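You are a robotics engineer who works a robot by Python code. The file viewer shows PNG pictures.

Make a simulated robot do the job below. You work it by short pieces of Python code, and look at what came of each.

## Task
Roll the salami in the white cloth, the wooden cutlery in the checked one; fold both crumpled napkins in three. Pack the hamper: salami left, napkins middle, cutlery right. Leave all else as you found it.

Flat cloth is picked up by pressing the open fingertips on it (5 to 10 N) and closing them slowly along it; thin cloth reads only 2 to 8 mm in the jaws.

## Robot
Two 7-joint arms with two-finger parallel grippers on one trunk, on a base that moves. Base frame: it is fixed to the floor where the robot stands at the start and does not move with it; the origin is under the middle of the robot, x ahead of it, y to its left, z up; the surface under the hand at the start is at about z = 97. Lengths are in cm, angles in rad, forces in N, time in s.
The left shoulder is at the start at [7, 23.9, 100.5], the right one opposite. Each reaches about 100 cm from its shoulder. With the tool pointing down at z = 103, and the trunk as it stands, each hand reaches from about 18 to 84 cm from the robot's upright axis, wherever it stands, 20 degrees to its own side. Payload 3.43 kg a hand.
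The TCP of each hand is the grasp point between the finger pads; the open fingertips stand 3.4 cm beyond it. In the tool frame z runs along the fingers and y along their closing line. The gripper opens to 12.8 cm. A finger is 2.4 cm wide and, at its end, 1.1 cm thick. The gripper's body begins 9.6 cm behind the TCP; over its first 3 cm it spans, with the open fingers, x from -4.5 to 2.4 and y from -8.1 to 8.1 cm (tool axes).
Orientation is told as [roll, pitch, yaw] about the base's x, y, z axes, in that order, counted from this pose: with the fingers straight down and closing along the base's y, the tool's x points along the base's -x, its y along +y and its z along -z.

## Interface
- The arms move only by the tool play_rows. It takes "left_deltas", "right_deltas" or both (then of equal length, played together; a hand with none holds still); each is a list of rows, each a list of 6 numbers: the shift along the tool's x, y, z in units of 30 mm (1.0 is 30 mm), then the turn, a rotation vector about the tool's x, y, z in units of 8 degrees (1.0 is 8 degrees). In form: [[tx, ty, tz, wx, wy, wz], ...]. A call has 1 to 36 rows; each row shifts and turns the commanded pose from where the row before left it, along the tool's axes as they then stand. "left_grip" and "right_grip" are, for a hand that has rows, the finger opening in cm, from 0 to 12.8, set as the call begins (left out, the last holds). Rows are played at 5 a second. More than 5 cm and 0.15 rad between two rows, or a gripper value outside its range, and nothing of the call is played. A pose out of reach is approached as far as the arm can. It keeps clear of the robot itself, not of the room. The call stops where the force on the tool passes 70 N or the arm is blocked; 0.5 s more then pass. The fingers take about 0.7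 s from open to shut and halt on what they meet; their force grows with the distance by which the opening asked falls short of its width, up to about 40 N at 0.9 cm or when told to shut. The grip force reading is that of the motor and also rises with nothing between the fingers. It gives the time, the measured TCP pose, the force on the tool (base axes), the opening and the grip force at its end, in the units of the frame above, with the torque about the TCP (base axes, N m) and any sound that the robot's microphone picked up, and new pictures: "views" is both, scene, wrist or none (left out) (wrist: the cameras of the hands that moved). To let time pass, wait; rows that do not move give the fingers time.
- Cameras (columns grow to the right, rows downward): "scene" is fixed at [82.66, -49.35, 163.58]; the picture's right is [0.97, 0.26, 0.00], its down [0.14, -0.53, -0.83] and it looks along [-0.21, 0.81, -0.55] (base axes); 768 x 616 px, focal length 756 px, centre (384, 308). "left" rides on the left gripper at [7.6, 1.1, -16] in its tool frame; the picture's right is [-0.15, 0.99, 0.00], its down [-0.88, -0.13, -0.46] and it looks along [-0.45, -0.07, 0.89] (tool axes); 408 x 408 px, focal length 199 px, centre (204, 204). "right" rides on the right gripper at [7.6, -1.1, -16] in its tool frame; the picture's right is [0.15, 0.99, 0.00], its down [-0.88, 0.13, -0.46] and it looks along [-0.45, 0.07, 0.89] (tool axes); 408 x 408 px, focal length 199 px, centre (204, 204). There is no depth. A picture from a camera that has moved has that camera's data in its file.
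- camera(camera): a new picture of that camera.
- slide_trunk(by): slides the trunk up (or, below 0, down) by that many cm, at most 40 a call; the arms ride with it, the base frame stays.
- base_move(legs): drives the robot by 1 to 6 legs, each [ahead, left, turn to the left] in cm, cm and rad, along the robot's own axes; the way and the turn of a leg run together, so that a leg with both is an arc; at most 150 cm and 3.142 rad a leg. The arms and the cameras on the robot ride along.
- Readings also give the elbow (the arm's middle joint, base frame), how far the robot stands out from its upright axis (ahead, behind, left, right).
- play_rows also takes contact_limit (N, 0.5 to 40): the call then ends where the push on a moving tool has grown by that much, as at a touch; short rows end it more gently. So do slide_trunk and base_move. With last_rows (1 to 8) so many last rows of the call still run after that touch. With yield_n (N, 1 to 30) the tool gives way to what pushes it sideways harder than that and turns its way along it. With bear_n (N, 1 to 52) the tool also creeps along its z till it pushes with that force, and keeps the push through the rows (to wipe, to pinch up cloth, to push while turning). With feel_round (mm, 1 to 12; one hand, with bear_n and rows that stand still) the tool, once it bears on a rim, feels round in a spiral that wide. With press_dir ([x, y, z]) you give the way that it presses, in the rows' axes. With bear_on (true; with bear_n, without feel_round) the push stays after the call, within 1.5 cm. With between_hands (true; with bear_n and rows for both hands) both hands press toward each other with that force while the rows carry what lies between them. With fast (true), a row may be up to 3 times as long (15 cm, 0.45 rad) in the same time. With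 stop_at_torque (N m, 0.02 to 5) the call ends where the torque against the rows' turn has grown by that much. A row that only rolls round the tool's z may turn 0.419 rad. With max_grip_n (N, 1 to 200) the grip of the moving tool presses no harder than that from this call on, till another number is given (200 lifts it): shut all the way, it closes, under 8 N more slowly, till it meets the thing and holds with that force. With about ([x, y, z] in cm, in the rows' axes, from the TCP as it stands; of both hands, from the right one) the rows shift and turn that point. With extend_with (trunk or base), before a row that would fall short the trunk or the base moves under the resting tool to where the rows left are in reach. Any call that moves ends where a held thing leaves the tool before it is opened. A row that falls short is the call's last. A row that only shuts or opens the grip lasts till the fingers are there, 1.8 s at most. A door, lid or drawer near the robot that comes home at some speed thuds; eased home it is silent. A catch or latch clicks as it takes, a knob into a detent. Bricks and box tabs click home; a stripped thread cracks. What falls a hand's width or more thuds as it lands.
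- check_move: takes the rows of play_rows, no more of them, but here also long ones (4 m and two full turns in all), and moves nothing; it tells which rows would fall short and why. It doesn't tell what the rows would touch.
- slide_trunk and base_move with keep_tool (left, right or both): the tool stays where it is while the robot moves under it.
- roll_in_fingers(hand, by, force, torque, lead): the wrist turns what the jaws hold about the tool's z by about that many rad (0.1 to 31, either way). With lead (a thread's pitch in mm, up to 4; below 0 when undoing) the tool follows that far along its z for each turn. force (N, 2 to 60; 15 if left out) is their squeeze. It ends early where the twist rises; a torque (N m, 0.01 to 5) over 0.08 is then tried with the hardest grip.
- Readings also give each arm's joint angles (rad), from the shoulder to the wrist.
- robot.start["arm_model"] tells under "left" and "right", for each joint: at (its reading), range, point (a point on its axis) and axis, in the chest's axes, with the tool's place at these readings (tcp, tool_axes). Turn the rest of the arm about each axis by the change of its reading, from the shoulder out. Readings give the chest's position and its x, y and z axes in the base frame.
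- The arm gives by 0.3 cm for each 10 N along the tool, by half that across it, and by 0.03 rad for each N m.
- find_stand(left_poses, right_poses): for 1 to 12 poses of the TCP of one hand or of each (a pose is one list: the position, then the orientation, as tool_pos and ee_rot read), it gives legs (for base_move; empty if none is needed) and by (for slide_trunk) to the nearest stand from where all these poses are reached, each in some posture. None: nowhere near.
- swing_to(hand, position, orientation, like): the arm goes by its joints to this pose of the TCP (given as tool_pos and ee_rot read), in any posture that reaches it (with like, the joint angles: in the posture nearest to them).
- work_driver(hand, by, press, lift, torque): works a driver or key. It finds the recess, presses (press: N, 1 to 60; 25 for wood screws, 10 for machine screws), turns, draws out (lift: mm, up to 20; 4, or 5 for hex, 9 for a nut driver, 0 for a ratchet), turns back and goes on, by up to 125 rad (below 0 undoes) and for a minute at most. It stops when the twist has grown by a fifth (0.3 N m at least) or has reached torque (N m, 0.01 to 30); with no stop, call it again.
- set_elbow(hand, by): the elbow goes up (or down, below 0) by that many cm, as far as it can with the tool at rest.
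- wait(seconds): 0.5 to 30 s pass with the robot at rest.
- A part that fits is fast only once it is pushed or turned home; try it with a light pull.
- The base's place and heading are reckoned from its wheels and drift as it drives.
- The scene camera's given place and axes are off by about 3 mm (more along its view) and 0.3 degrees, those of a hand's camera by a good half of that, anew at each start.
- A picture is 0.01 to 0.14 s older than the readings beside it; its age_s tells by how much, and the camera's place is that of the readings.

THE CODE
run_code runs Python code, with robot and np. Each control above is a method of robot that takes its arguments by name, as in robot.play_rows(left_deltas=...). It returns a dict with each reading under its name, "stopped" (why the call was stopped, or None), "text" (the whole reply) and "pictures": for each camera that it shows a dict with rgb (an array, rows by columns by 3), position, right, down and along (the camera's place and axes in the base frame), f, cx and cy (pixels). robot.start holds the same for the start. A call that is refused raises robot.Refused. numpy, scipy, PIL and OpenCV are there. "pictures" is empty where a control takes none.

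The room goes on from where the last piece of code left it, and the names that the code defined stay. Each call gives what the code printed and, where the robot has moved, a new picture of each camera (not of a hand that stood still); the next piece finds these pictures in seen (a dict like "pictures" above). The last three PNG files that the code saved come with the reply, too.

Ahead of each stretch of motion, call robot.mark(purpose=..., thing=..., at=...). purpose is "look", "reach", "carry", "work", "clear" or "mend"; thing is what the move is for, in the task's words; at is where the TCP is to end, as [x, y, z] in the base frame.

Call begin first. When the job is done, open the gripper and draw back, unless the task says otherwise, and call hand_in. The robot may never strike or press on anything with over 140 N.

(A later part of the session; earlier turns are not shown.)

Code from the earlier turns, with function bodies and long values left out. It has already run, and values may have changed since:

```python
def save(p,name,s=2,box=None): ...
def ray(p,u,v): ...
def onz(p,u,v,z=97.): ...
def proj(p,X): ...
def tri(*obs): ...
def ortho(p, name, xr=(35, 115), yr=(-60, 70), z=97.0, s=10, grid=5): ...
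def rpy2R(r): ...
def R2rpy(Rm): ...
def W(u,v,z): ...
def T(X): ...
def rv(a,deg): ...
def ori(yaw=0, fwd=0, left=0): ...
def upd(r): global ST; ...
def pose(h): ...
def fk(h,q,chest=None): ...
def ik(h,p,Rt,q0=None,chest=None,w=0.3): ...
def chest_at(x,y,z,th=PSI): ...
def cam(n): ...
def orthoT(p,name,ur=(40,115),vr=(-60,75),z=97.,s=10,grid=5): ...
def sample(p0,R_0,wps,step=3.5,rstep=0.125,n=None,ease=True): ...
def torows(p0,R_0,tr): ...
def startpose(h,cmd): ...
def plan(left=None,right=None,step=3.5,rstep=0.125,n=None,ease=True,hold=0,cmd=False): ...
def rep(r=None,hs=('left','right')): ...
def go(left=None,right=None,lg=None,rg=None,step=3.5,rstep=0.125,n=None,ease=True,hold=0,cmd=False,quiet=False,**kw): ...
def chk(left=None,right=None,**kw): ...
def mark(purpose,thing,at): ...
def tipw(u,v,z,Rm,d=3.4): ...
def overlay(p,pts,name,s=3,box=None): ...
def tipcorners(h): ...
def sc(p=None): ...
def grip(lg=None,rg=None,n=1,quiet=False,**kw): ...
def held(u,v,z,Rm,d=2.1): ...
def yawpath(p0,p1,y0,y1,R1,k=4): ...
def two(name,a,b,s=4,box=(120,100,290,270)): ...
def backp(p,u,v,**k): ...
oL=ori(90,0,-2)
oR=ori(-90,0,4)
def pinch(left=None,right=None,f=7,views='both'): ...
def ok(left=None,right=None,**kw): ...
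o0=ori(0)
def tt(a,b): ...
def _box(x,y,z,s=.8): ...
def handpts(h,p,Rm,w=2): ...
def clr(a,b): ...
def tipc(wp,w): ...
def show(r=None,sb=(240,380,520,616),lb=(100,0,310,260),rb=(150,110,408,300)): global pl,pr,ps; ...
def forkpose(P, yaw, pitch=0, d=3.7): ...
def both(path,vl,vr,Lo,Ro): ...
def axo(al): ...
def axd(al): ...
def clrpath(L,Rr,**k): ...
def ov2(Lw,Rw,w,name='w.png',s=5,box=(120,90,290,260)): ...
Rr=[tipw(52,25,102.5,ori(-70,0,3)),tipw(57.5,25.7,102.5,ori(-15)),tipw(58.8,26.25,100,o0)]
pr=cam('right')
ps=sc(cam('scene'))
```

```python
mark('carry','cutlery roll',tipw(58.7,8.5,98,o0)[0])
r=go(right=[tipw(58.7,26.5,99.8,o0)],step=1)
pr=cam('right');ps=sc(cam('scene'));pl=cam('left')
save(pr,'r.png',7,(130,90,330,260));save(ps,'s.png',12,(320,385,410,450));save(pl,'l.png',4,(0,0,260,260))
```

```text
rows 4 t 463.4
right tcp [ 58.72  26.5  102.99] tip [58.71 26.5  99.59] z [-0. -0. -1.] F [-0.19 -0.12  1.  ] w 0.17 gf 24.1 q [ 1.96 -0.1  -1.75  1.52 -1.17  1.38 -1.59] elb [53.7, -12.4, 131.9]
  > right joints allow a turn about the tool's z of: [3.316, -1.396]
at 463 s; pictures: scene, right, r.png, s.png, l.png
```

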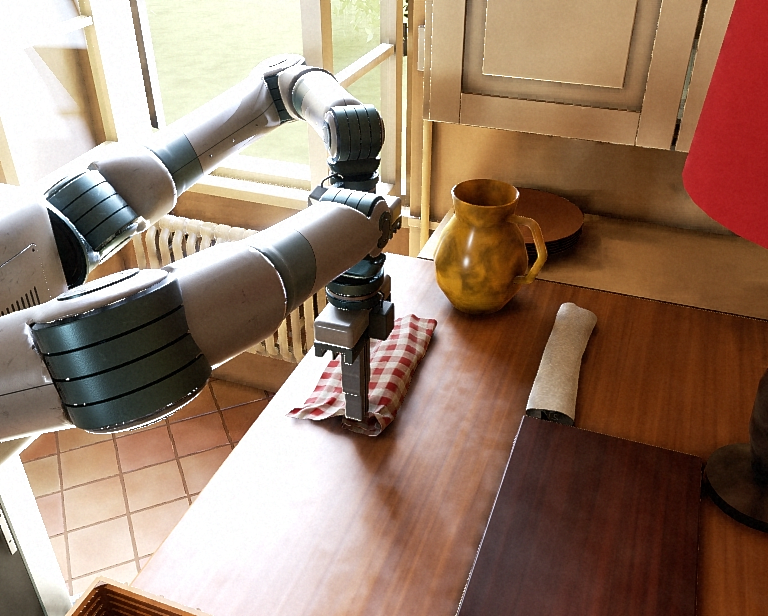

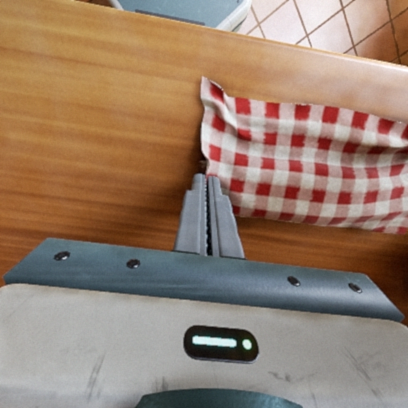

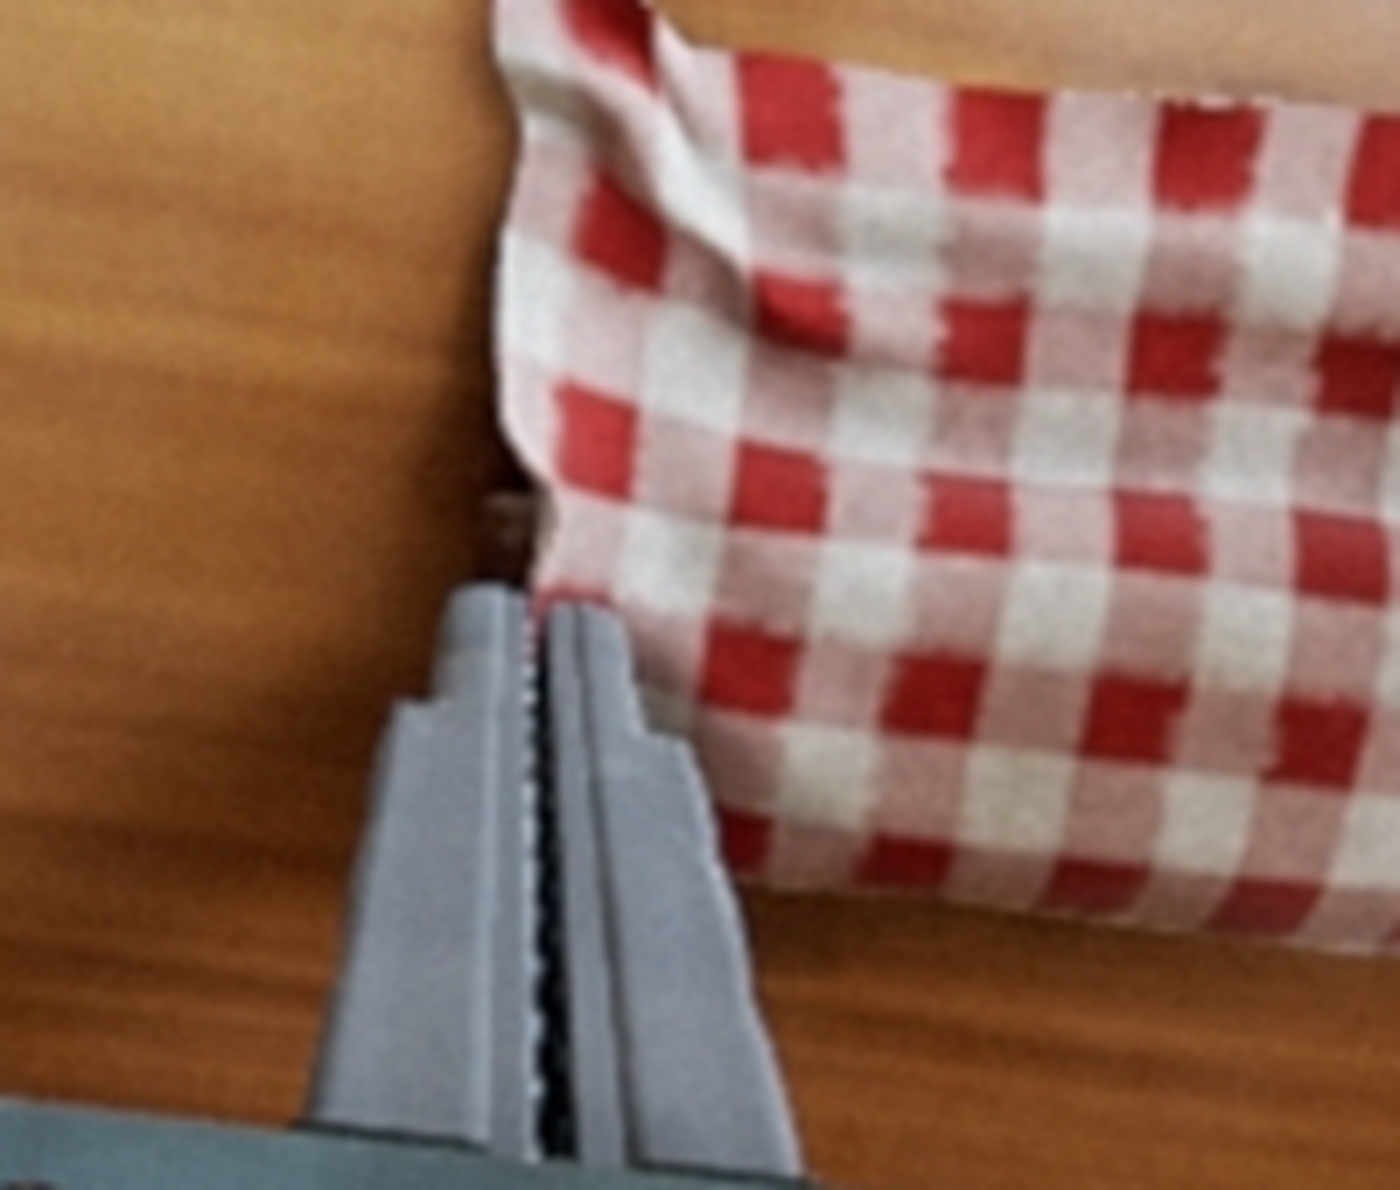

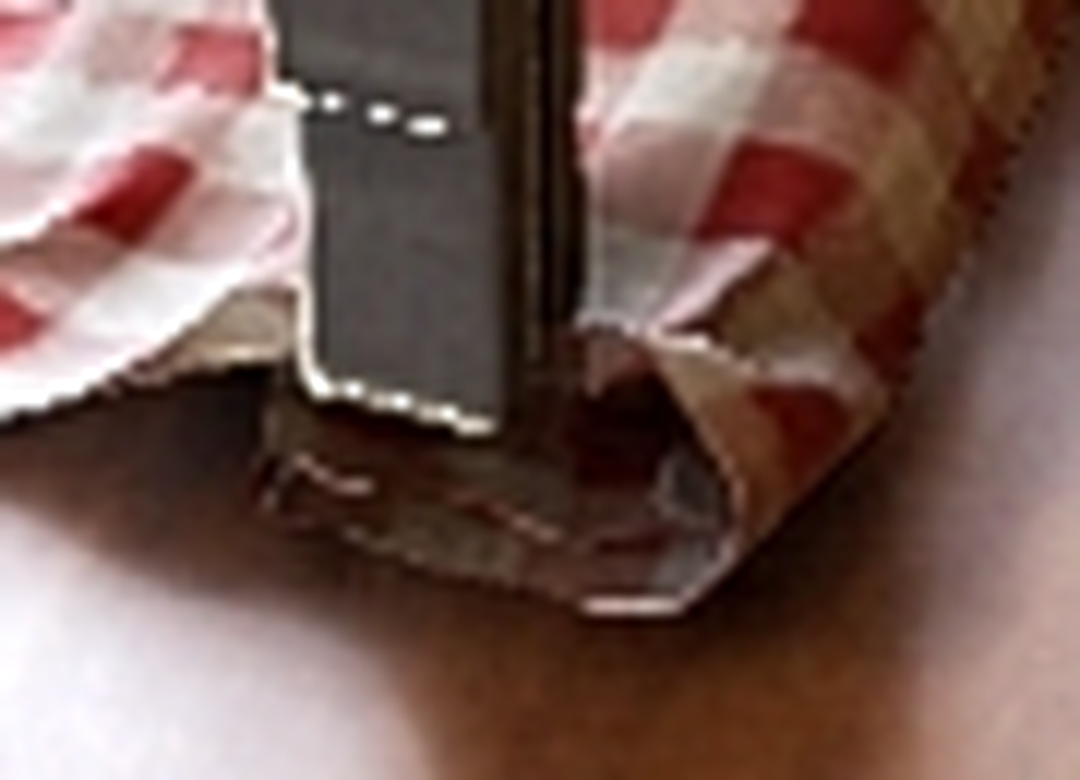

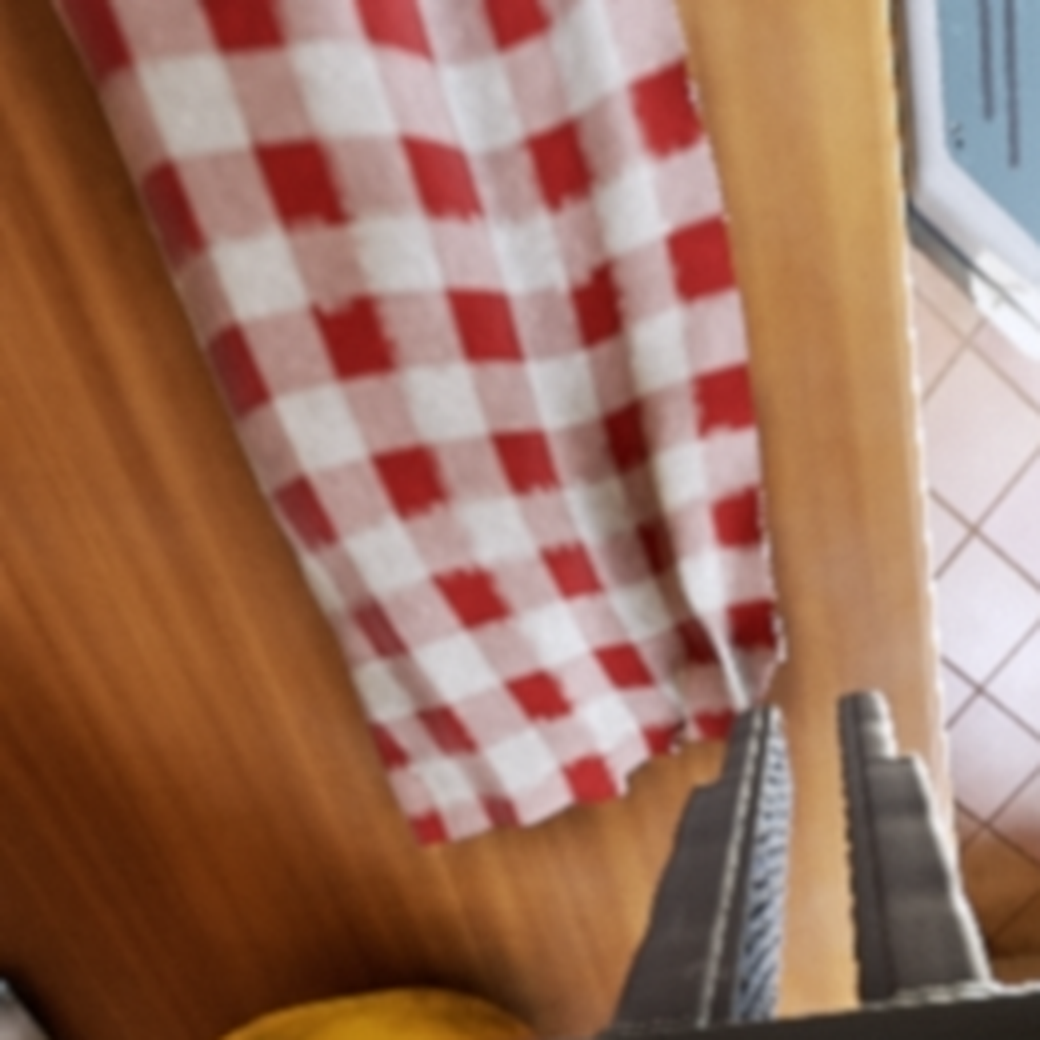

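```python
def avg(n,k=8):
    P=[cam(n) for _ in range(k)];q=dict(P[-1]);q['rgb']=np.mean([p['rgb'].astype(float) for p in P],0);return q
def bright(p,g=.5):
    q=dict(p);q['rgb']=(255*(np.clip(p['rgb'],0,255)/255.)**g).astype(np.uint8);return q
A_=avg('scene');save(bright(A_,.45),'s.png',20,(332,402,392,442))
B_=avg('right');save(bright(B_,.55),'r.png',22,(185,145,235,190))
```

```text
at 463 s; pictures: s.png, r.png
```

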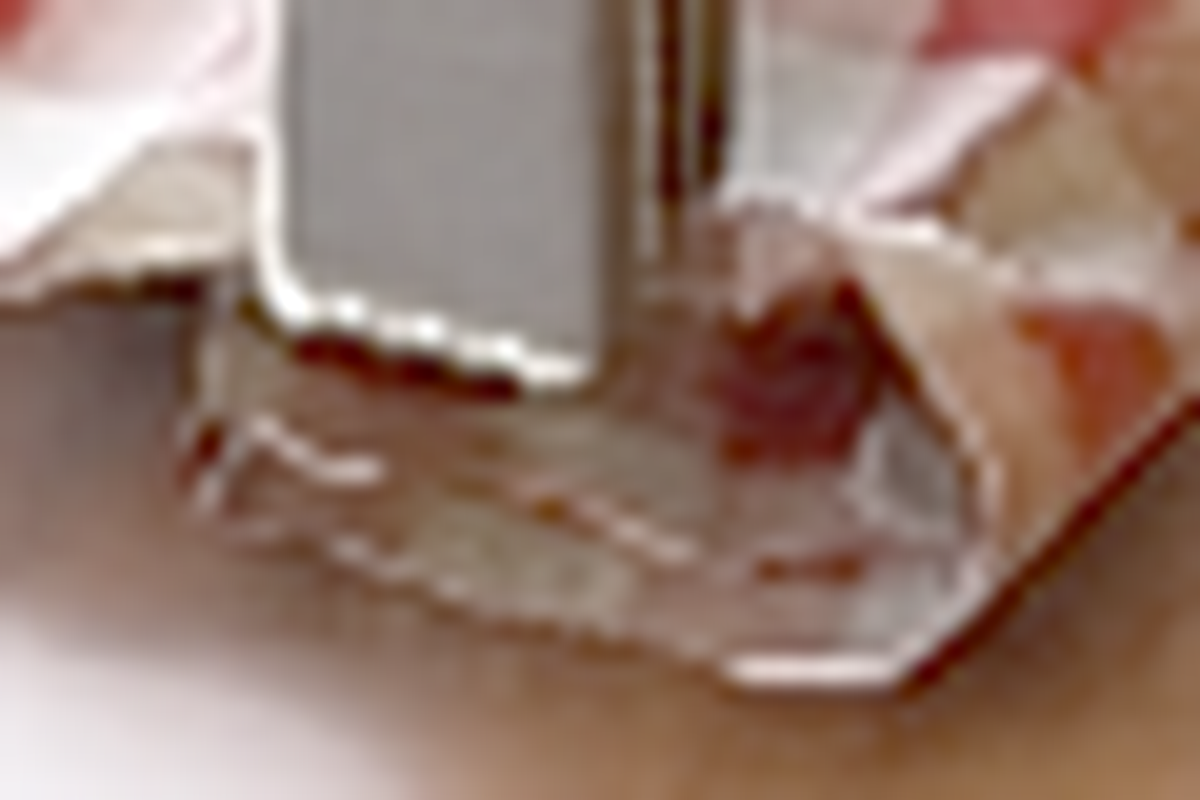

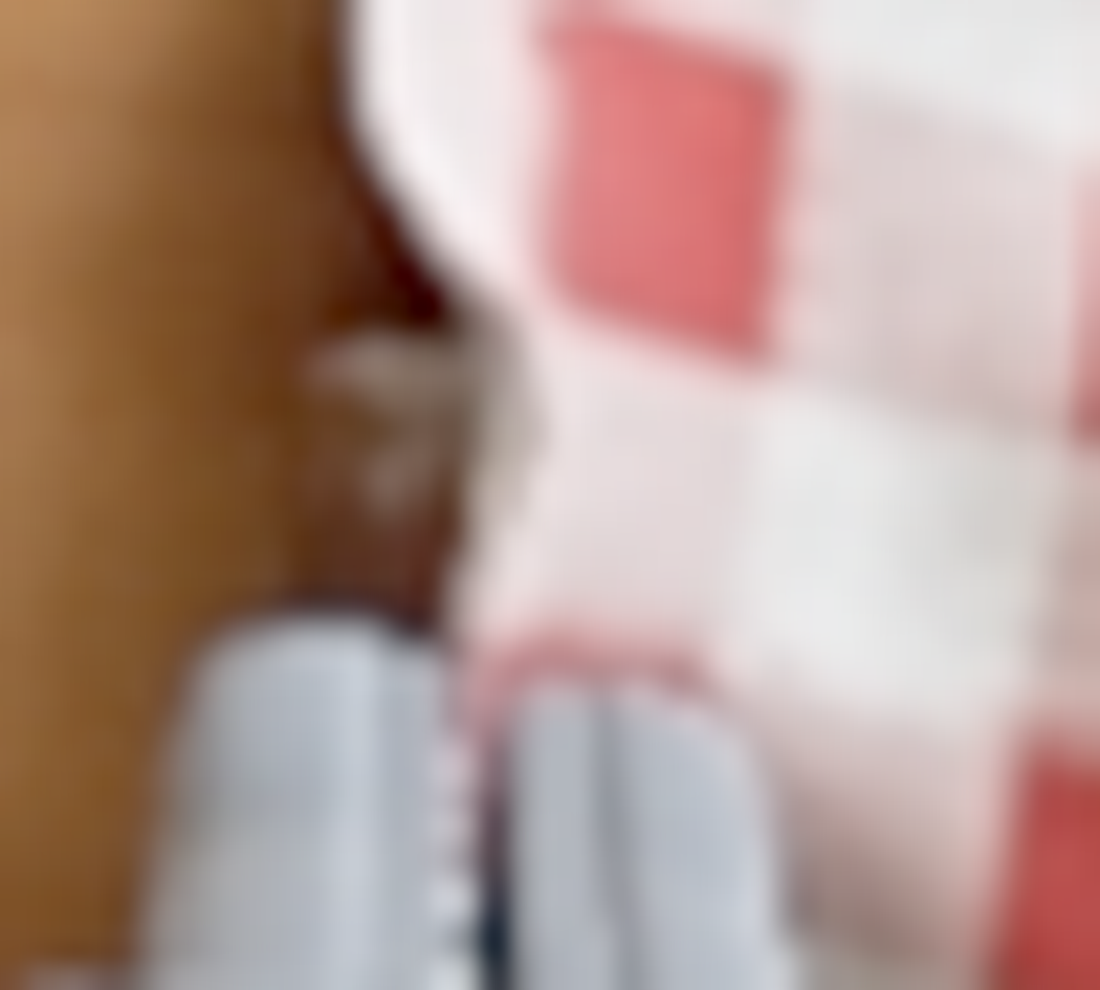

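```python
mark('mend','empty ends of the cutlery roll',tipw(59.2,27,97.3,oR)[0])
r=go(right=[tipw(58.7,26.3,98.1,o0)],step=1.2,quiet=True)
r=grip(rg=1.2,n=2,quiet=True)
r=go(right=[tipw(58.7,24.8,98.3,o0)+(1,),tipw(58.7,24.3,101,o0)+(1.5,)],quiet=True)
L=[tipw(55,50,102,oL),tipw(58.6,50.1,100.3,oL)];Rr=[tipw(59,25.5,101.5,ori(-60,0,3)),tipw(59.2,27,100.3,oR)]
print(clrpath(L,Rr))
if ok(L,Rr): r=go(left=L,right=Rr,lg=3.1,rg=3.1)
pl=cam('left');pr=cam('right');ps=sc(cam('scene'))
ov2(tipw(58.6,50.1,97.8,oL),tipw(59.2,27,97.8,oR),3.1)
save(ps,'s.png',7,(290,340,450,460))
```

```text
[8.8 9.  9.3 9.7 9.2 8.3 7.5 6.7 6.1 5.6 5.1 4.6 4.2 4.1 4. ]
rows 15 t 470.1
left tcp [ 58.53  50.26 103.69] tip [ 58.53  50.14 100.29] z [-0.   -0.04 -1.  ] F [-0.92 -0.9   0.6 ] w 3.14 gf 0.0 q [ 2.21  1.18 -2.06  2.   -1.29  1.54 -0.81] elb [38.5, 68.2, 126.8]
right tcp [ 59.16  26.77 103.72] tip [ 59.15  27.02 100.33] z [-0.    0.07 -1.  ] F [-0.44  0.36  0.7 ] w 3.07 gf 0.1 q [ 2.12 -0.11 -1.95  1.54 -0.96  1.13 -0.14] elb [50.9, -11.9, 137.7]
  > left joints allow a turn about the tool's z of: [2.094, -3.84]
  > right joints allow a turn about the tool's z of: [1.92, -2.967]
at 470 s; pictures: scene, right, left, w.png, s.png
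```

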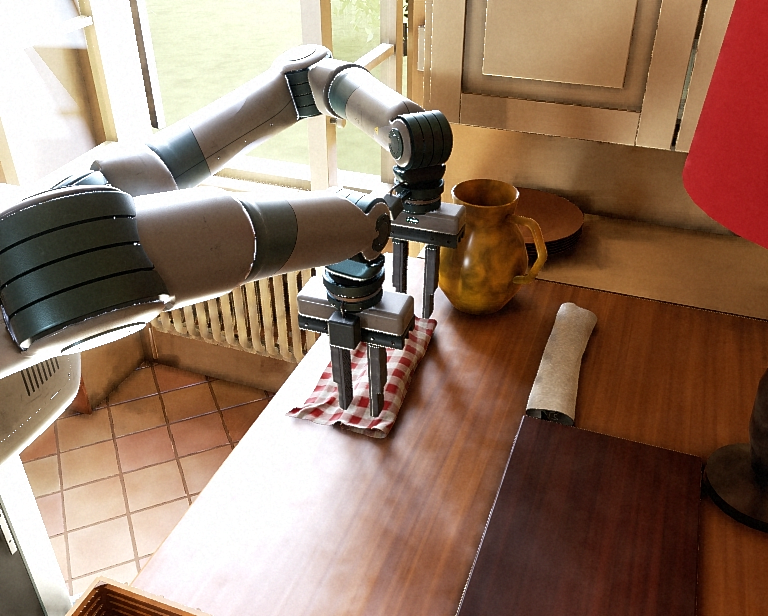

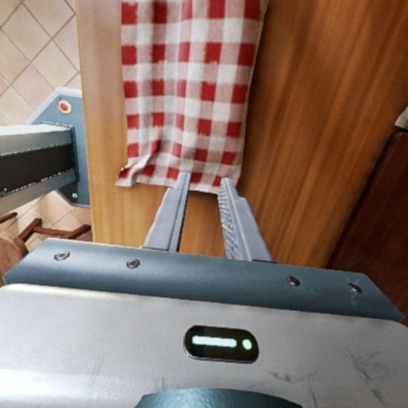

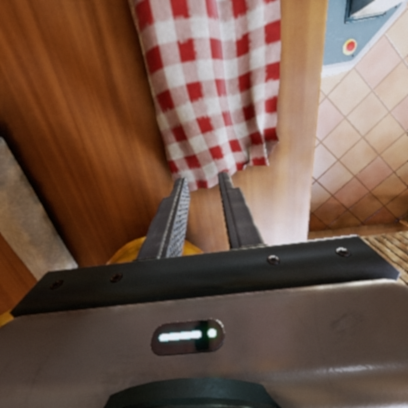

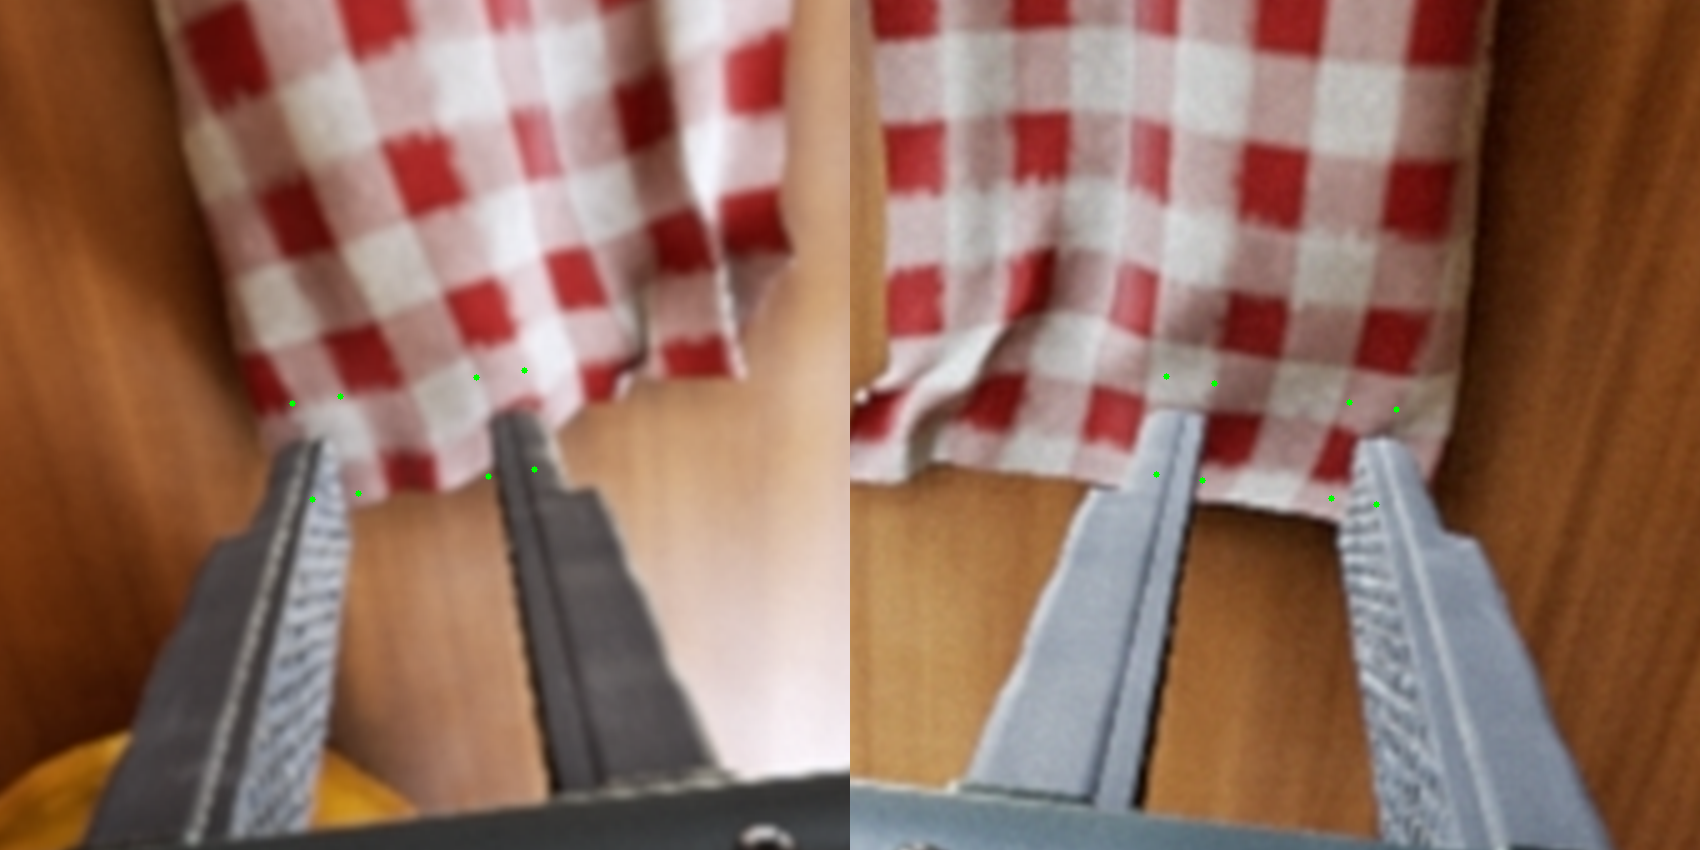

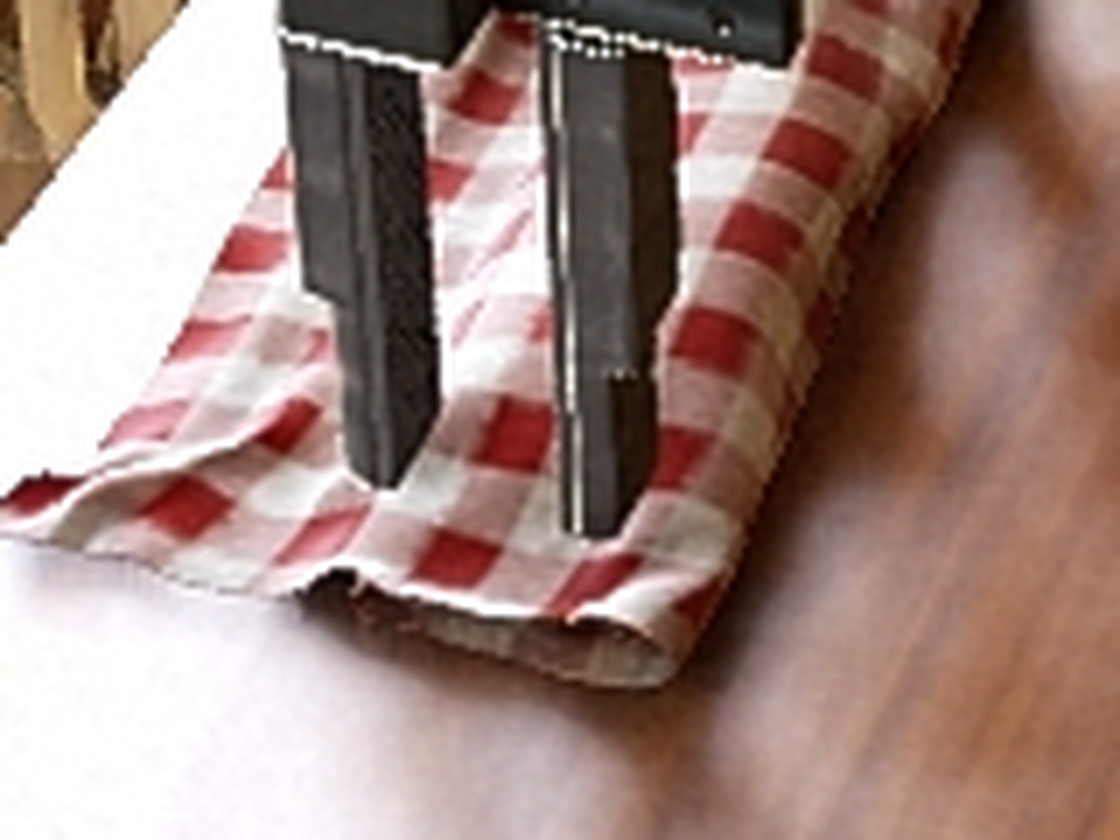

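```python
print(backp(ps,341.5,427.5,z_=97.3),backp(ps,386,437.5,z_=97.3))
oR3=ori(-90,0,2);oL3=ori(90,0,-1)
r=go(left=[tipw(58.5,50.0,97.7,oL3)],right=[tipw(59.45,26.9,97.7,oR3)],step=.9,contact_limit=7)
if not r['stopped']:
    r=upd(robot.play_rows(left_deltas=[[0.]*6]*5,right_deltas=[[0.]*6]*5,bear_n=7));rep(None)
    r=grip(lg=0,rg=0,n=7,max_grip_n=20,bear_n=7)
pl=cam('left');pr=cam('right');ps=sc(cam('scene'))
two('w.png',pl,pr,5,(110,70,300,260));save(ps,'s.png',7,(290,340,450,460))
```

```text
[57.14 25.44 97.3 ] [63.15 25.72 97.3 ]
rows 5 t 471.9
left tcp [ 58.58  50.07 101.15] tip [58.58 50.   97.75] z [-0.   -0.02 -1.  ] F [-0.37 -0.34  0.6 ] w 3.14 gf 0.1 q [ 2.16  1.17 -2.08  2.02 -1.34  1.51 -0.79] elb [39.1, 68.1, 126.1]
right tcp [ 59.44  26.73 101.05] tip [59.46 26.86 97.65] z [ 0.01  0.04 -1.  ] F [-0.63  0.24  1.3 ] w 3.07 gf 0.0 q [ 2.09 -0.14 -1.98  1.54 -0.99  1.12 -0.12] elb [51.4, -10.7, 136.5]
  > left joints allow a turn about the tool's z of: [2.094, -3.84]
  > right joints allow a turn about the tool's z of: [1.745, -2.967]
left tcp [ 58.56  49.98 100.67] tip [58.56 49.93 97.27] z [-0.   -0.01 -1.  ] F [ 0.3  -0.98  2.4 ] w 3.14 gf 0.0 q [ 2.15  1.17 -2.08  2.02 -1.36  1.5  -0.79] elb [39.2, 68.1, 125.9]
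right tcp [ 59.49  26.76 100.69] tip [59.5  26.9  97.29] z [ 0.    0.04 -1.  ] F [-1.32  0.17  5.1 ] w 3.06 gf 0.0 q [ 2.09 -0.14 -1.98  1.54 -1.    1.12 -0.12] elb [51.5, -10.7, 136.2]
left tcp [ 58.56  50.02 100.64] tip [58.57 49.95 97.24] z [ 0.   -0.02 -1.  ] F [ 0.  -1.   6.7] w 0.31 gf 21.9 q [ 2.15  1.18 -2.07  2.02 -1.36  1.5  -0.8 ] elb [39.1, 68.2, 125.7]
right tcp [ 59.47  26.78 100.66] tip [59.47 26.92 97.26] z [ 0.    0.04 -1.  ] F [-0.81  1.02  7.  ] w 0.22 gf 21.3 q [ 2.08 -0.14 -1.98  1.53 -0.99  1.12 -0.13] elb [51.7, -10.7, 136.0]
  > left_mean force: [0.03, -0.83, 6.44]
  > right_mean force: [-0.72, 1.3, 6.72]
  > left joints allow a turn about the tool's z of: [2.094, -3.84]
  > right joints allow a turn about the tool's z of: [1.92, -2.967]
at 476 s; pictures: scene, right, left, w.png, s.png
```

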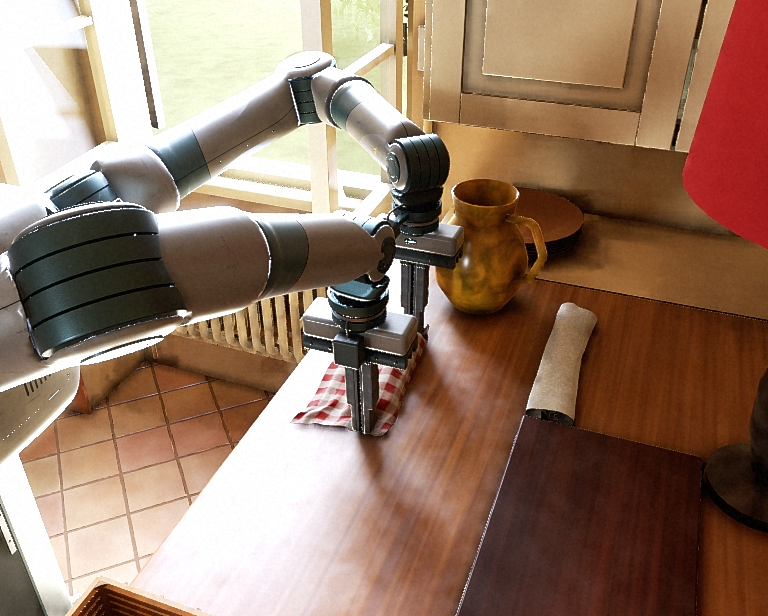

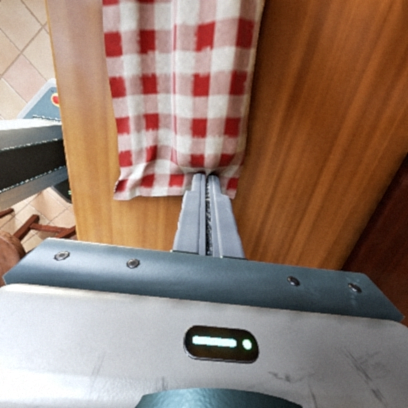

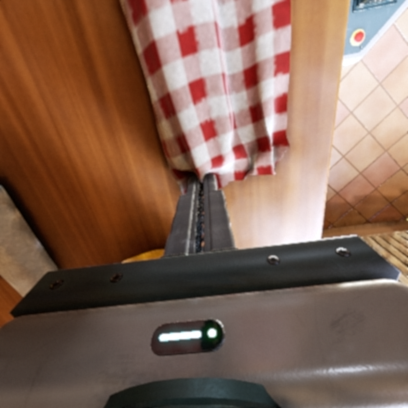

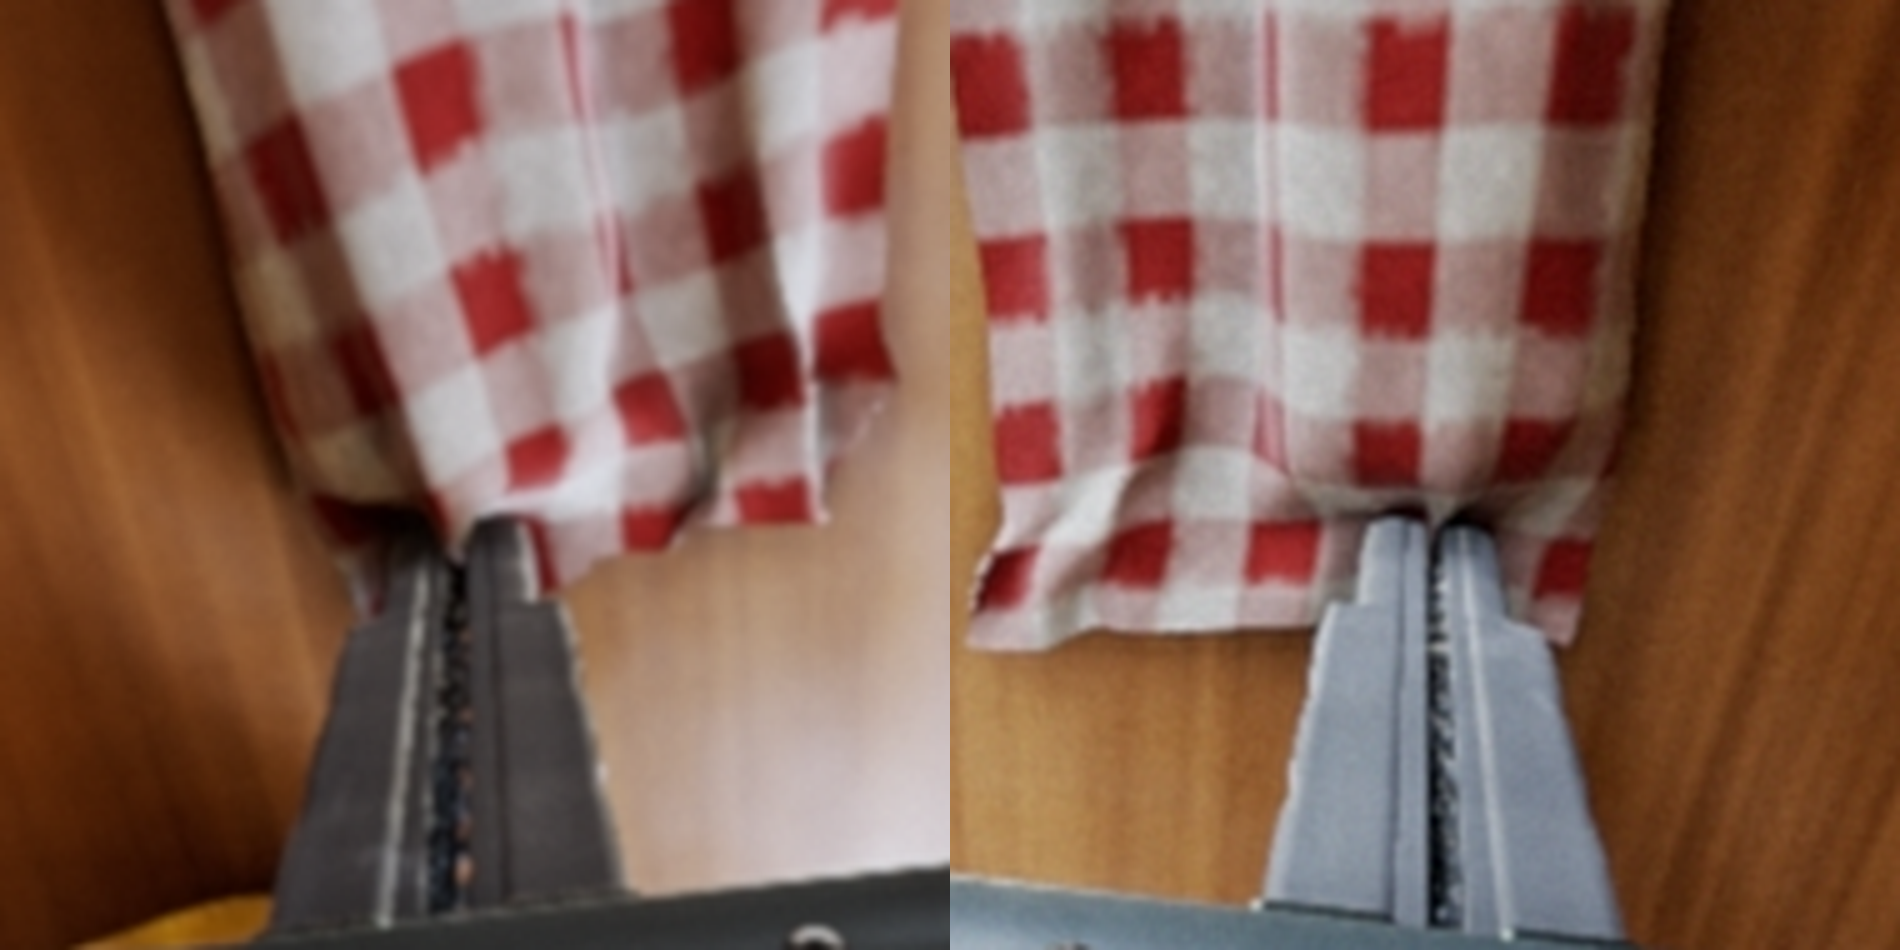

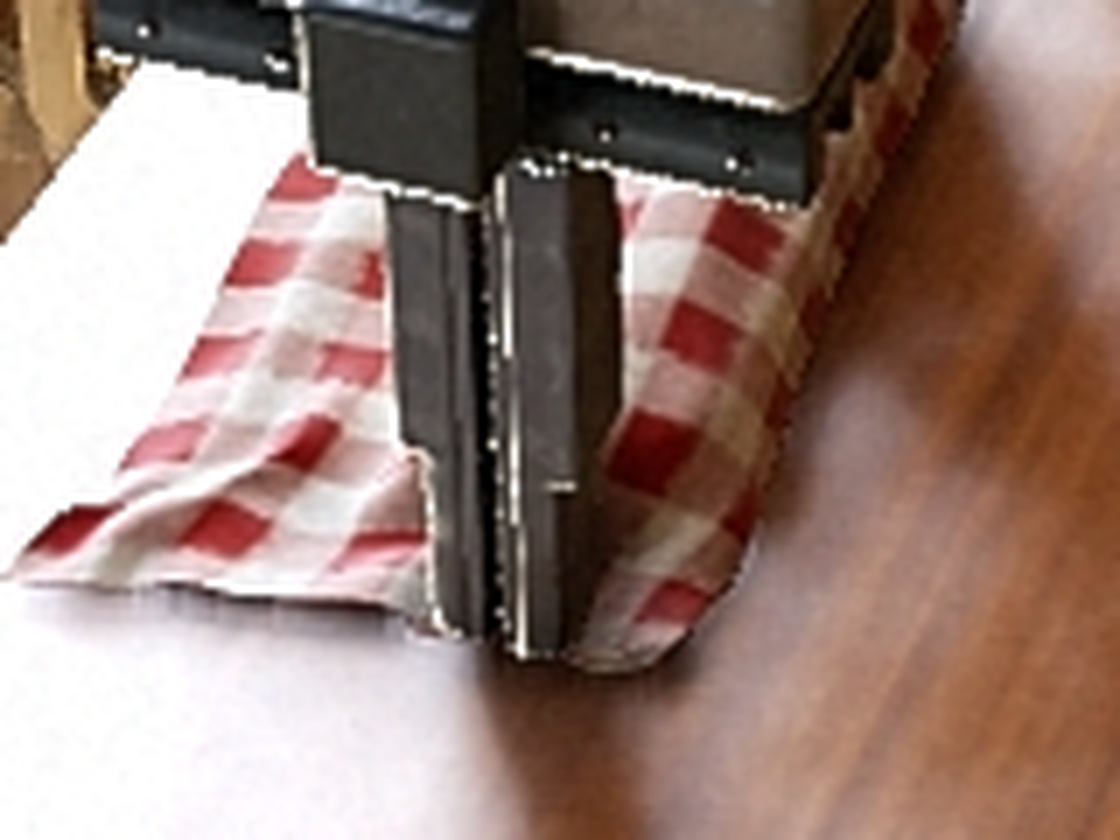

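```python
mark('carry','cutlery roll',W(82,19.5,102.3))
r=go(left=[tipw(58.6,49.85,100.5,oL3)],right=[tipw(59.45,27.0,100.5,oR3)],step=1.0)
pl=cam('left');pr=cam('right');ps=sc(cam('scene'))
two('w.png',pl,pr,4,(90,0,320,260));save(bright(avg('scene',4),.7),'s.png',8,(290,310,450,460))
```

```text
rows 5 t 478.1
left tcp [ 58.6   49.9  103.54] tip [ 58.6   49.86 100.14] z [-0.   -0.01 -1.  ] F [-0.15 -1.52 -0.4 ] w 0.3 gf 21.3 q [ 2.18  1.16 -2.04  2.01 -1.31  1.56 -0.78] elb [39.1, 67.9, 126.7]
right tcp [ 59.45  26.88 103.64] tip [ 59.46  26.99 100.24] z [ 0.    0.03 -1.  ] F [0.  0.  0.7] w 0.22 gf 21.0 q [ 2.12 -0.14 -1.95  1.51 -0.96  1.18 -0.14] elb [50.9, -10.8, 137.4]
  > left joints allow a turn about the tool's z of: [2.094, -3.84]
  > right joints allow a turn about the tool's z of: [1.92, -2.967]
at 478 s; pictures: scene, right, left, w.png, s.png
```

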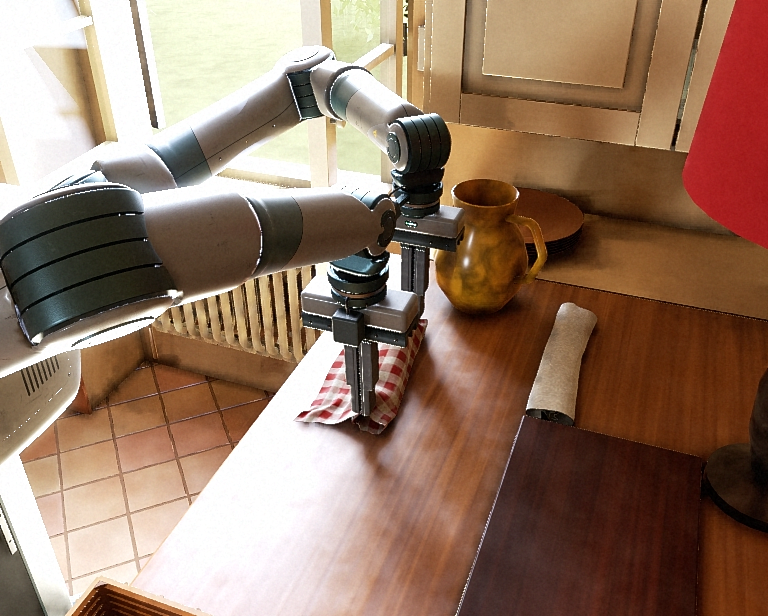

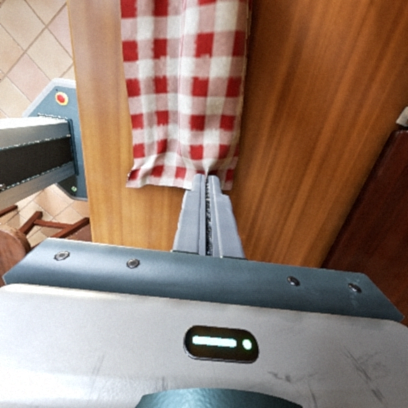

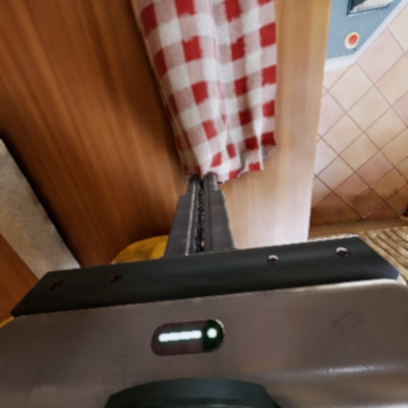

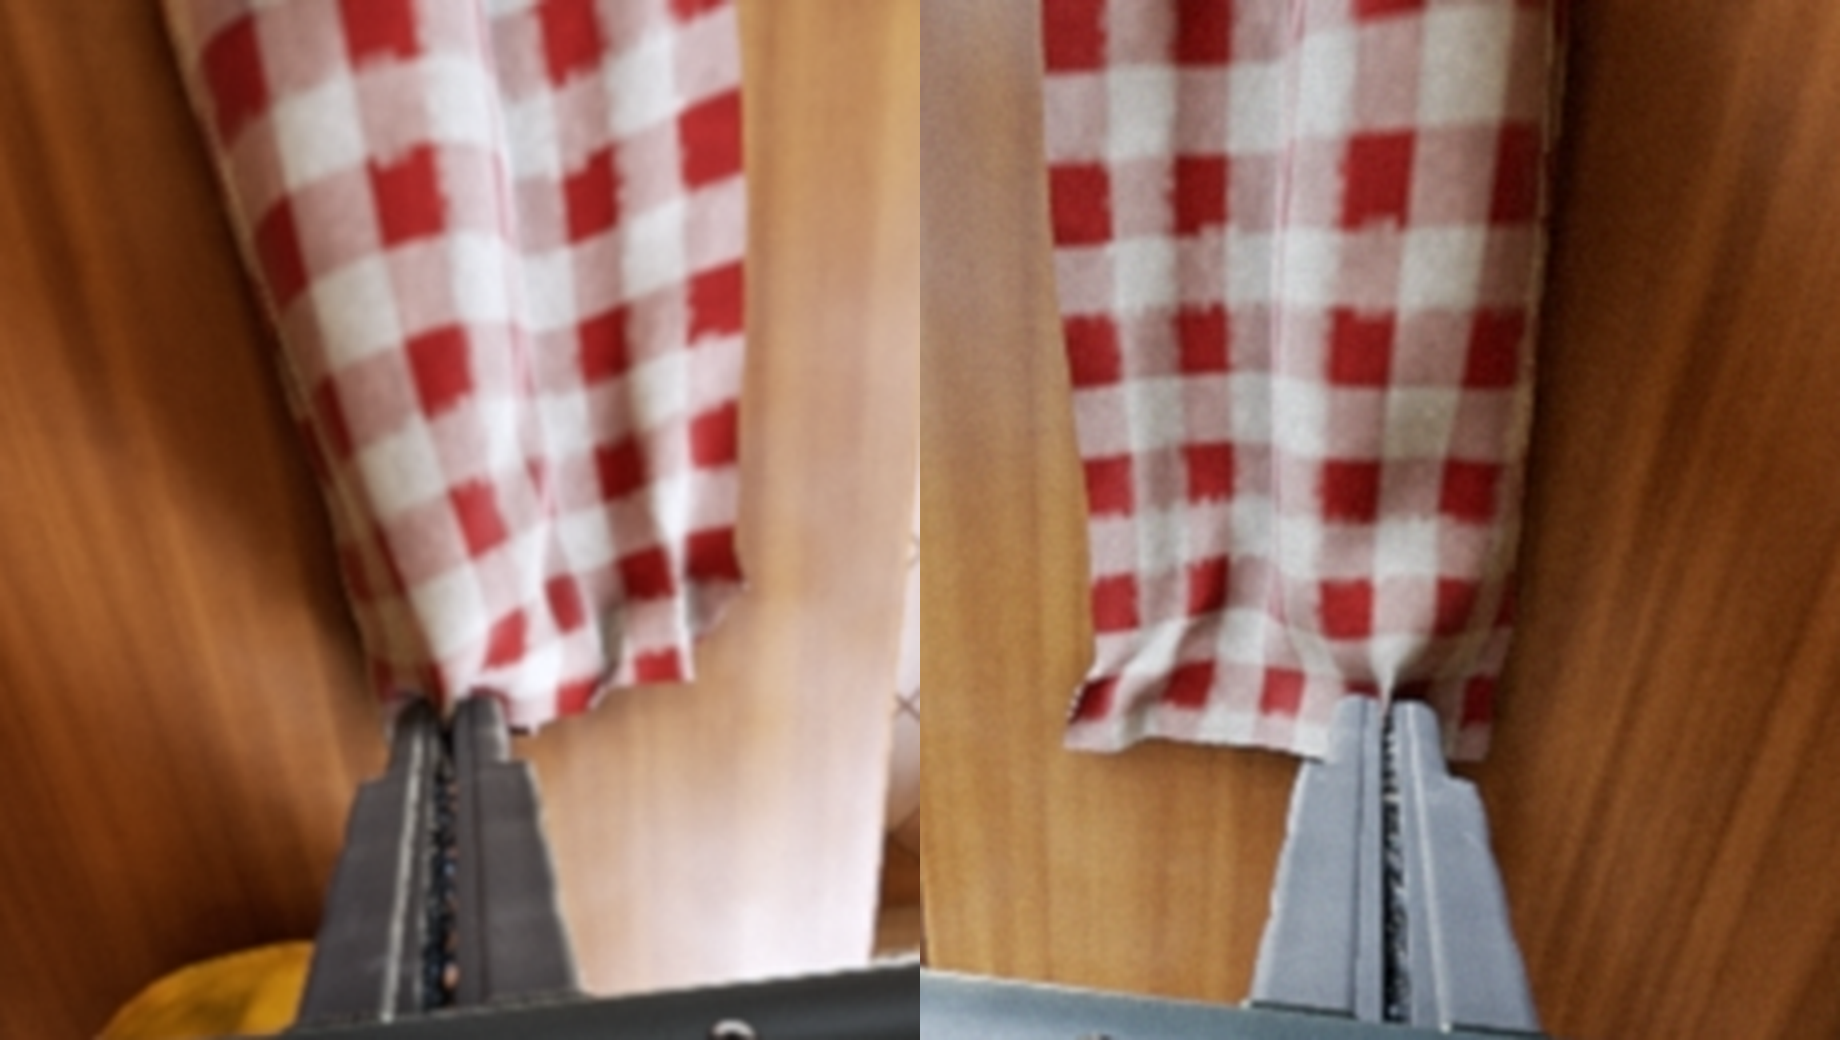

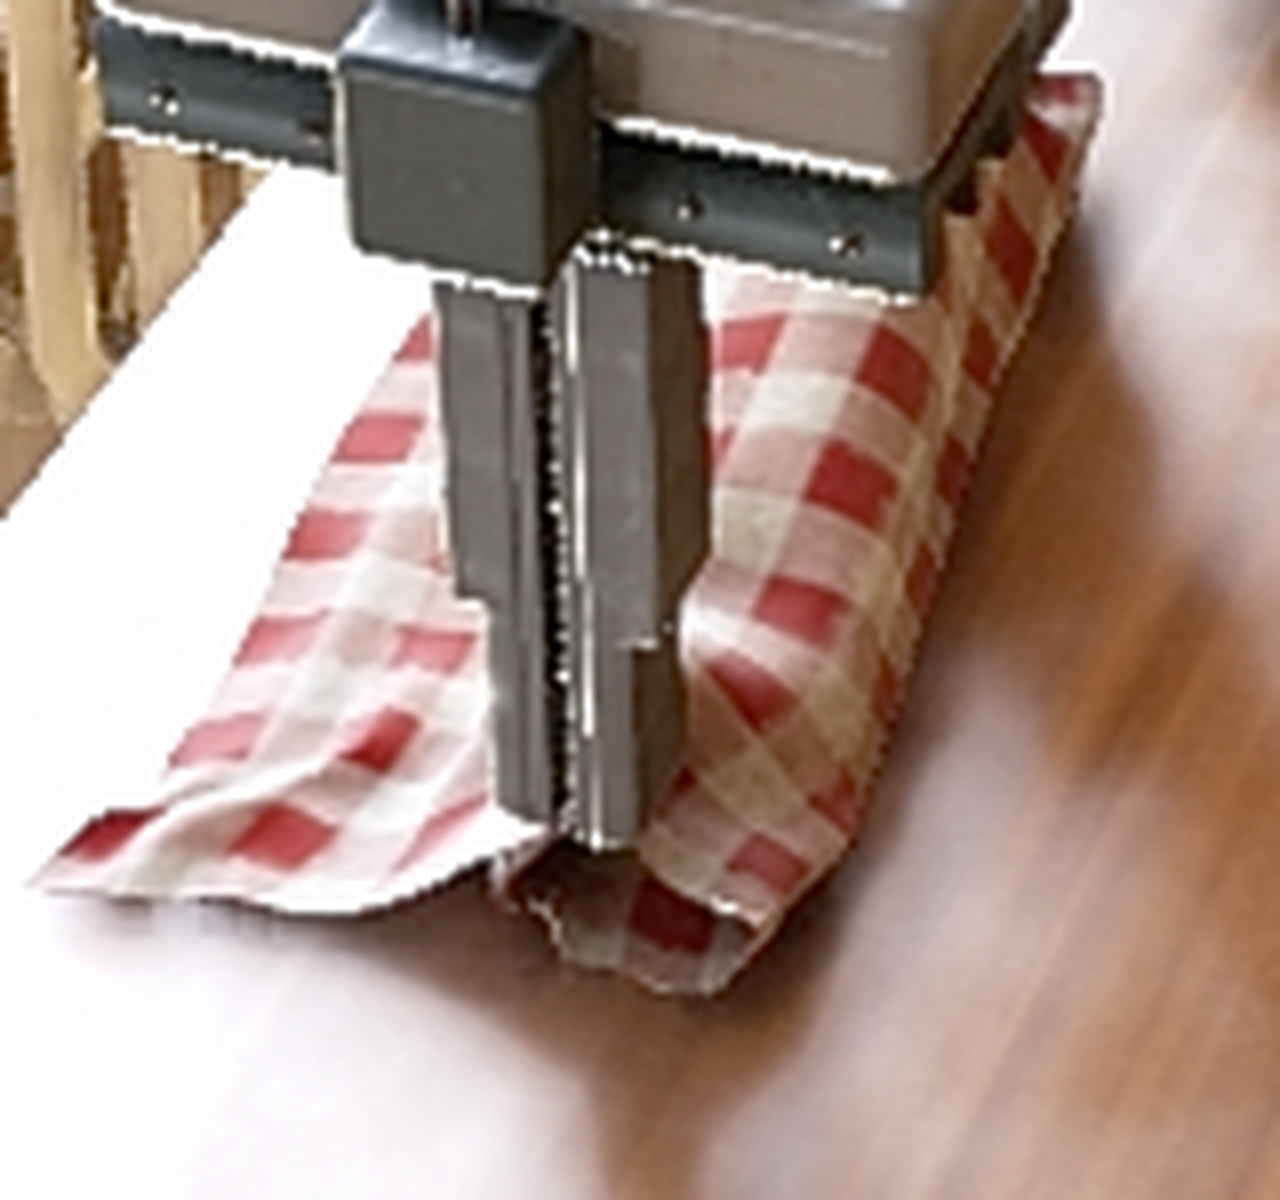

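```python
r=go(left=[tipw(58.6,49.85,102.8,oL3)],right=[tipw(59.45,26.9,102.8,oR3)],step=1.0)
pl=cam('left');pr=cam('right');ps=sc(cam('scene'))
two('w.png',pl,pr,4,(90,0,320,260));save(bright(avg('scene',4),.7),'s.png',8,(290,310,450,460))
```

```text
rows 5 t 479.7
left tcp [ 58.61  49.83 106.16] tip [ 58.61  49.79 102.76] z [-0.   -0.01 -1.  ] F [-0.09 -1.11 -0.5 ] w 0.3 gf 21.2 q [ 2.21  1.15 -2.01  1.98 -1.28  1.61 -0.79] elb [39.1, 67.7, 127.59]
right tcp [ 59.46  26.82 106.17] tip [ 59.47  26.93 102.77] z [ 0.    0.03 -1.  ] F [-0.48  0.76  0.4 ] w 0.22 gf 21.4 q [ 2.14 -0.13 -1.92  1.49 -0.94  1.23 -0.15] elb [50.4, -11.1, 138.5]
  > left joints allow a turn about the tool's z of: [2.094, -3.84]
  > right joints allow a turn about the tool's z of: [1.92, -2.967]
at 480 s; pictures: scene, right, left, w.png, s.png
```

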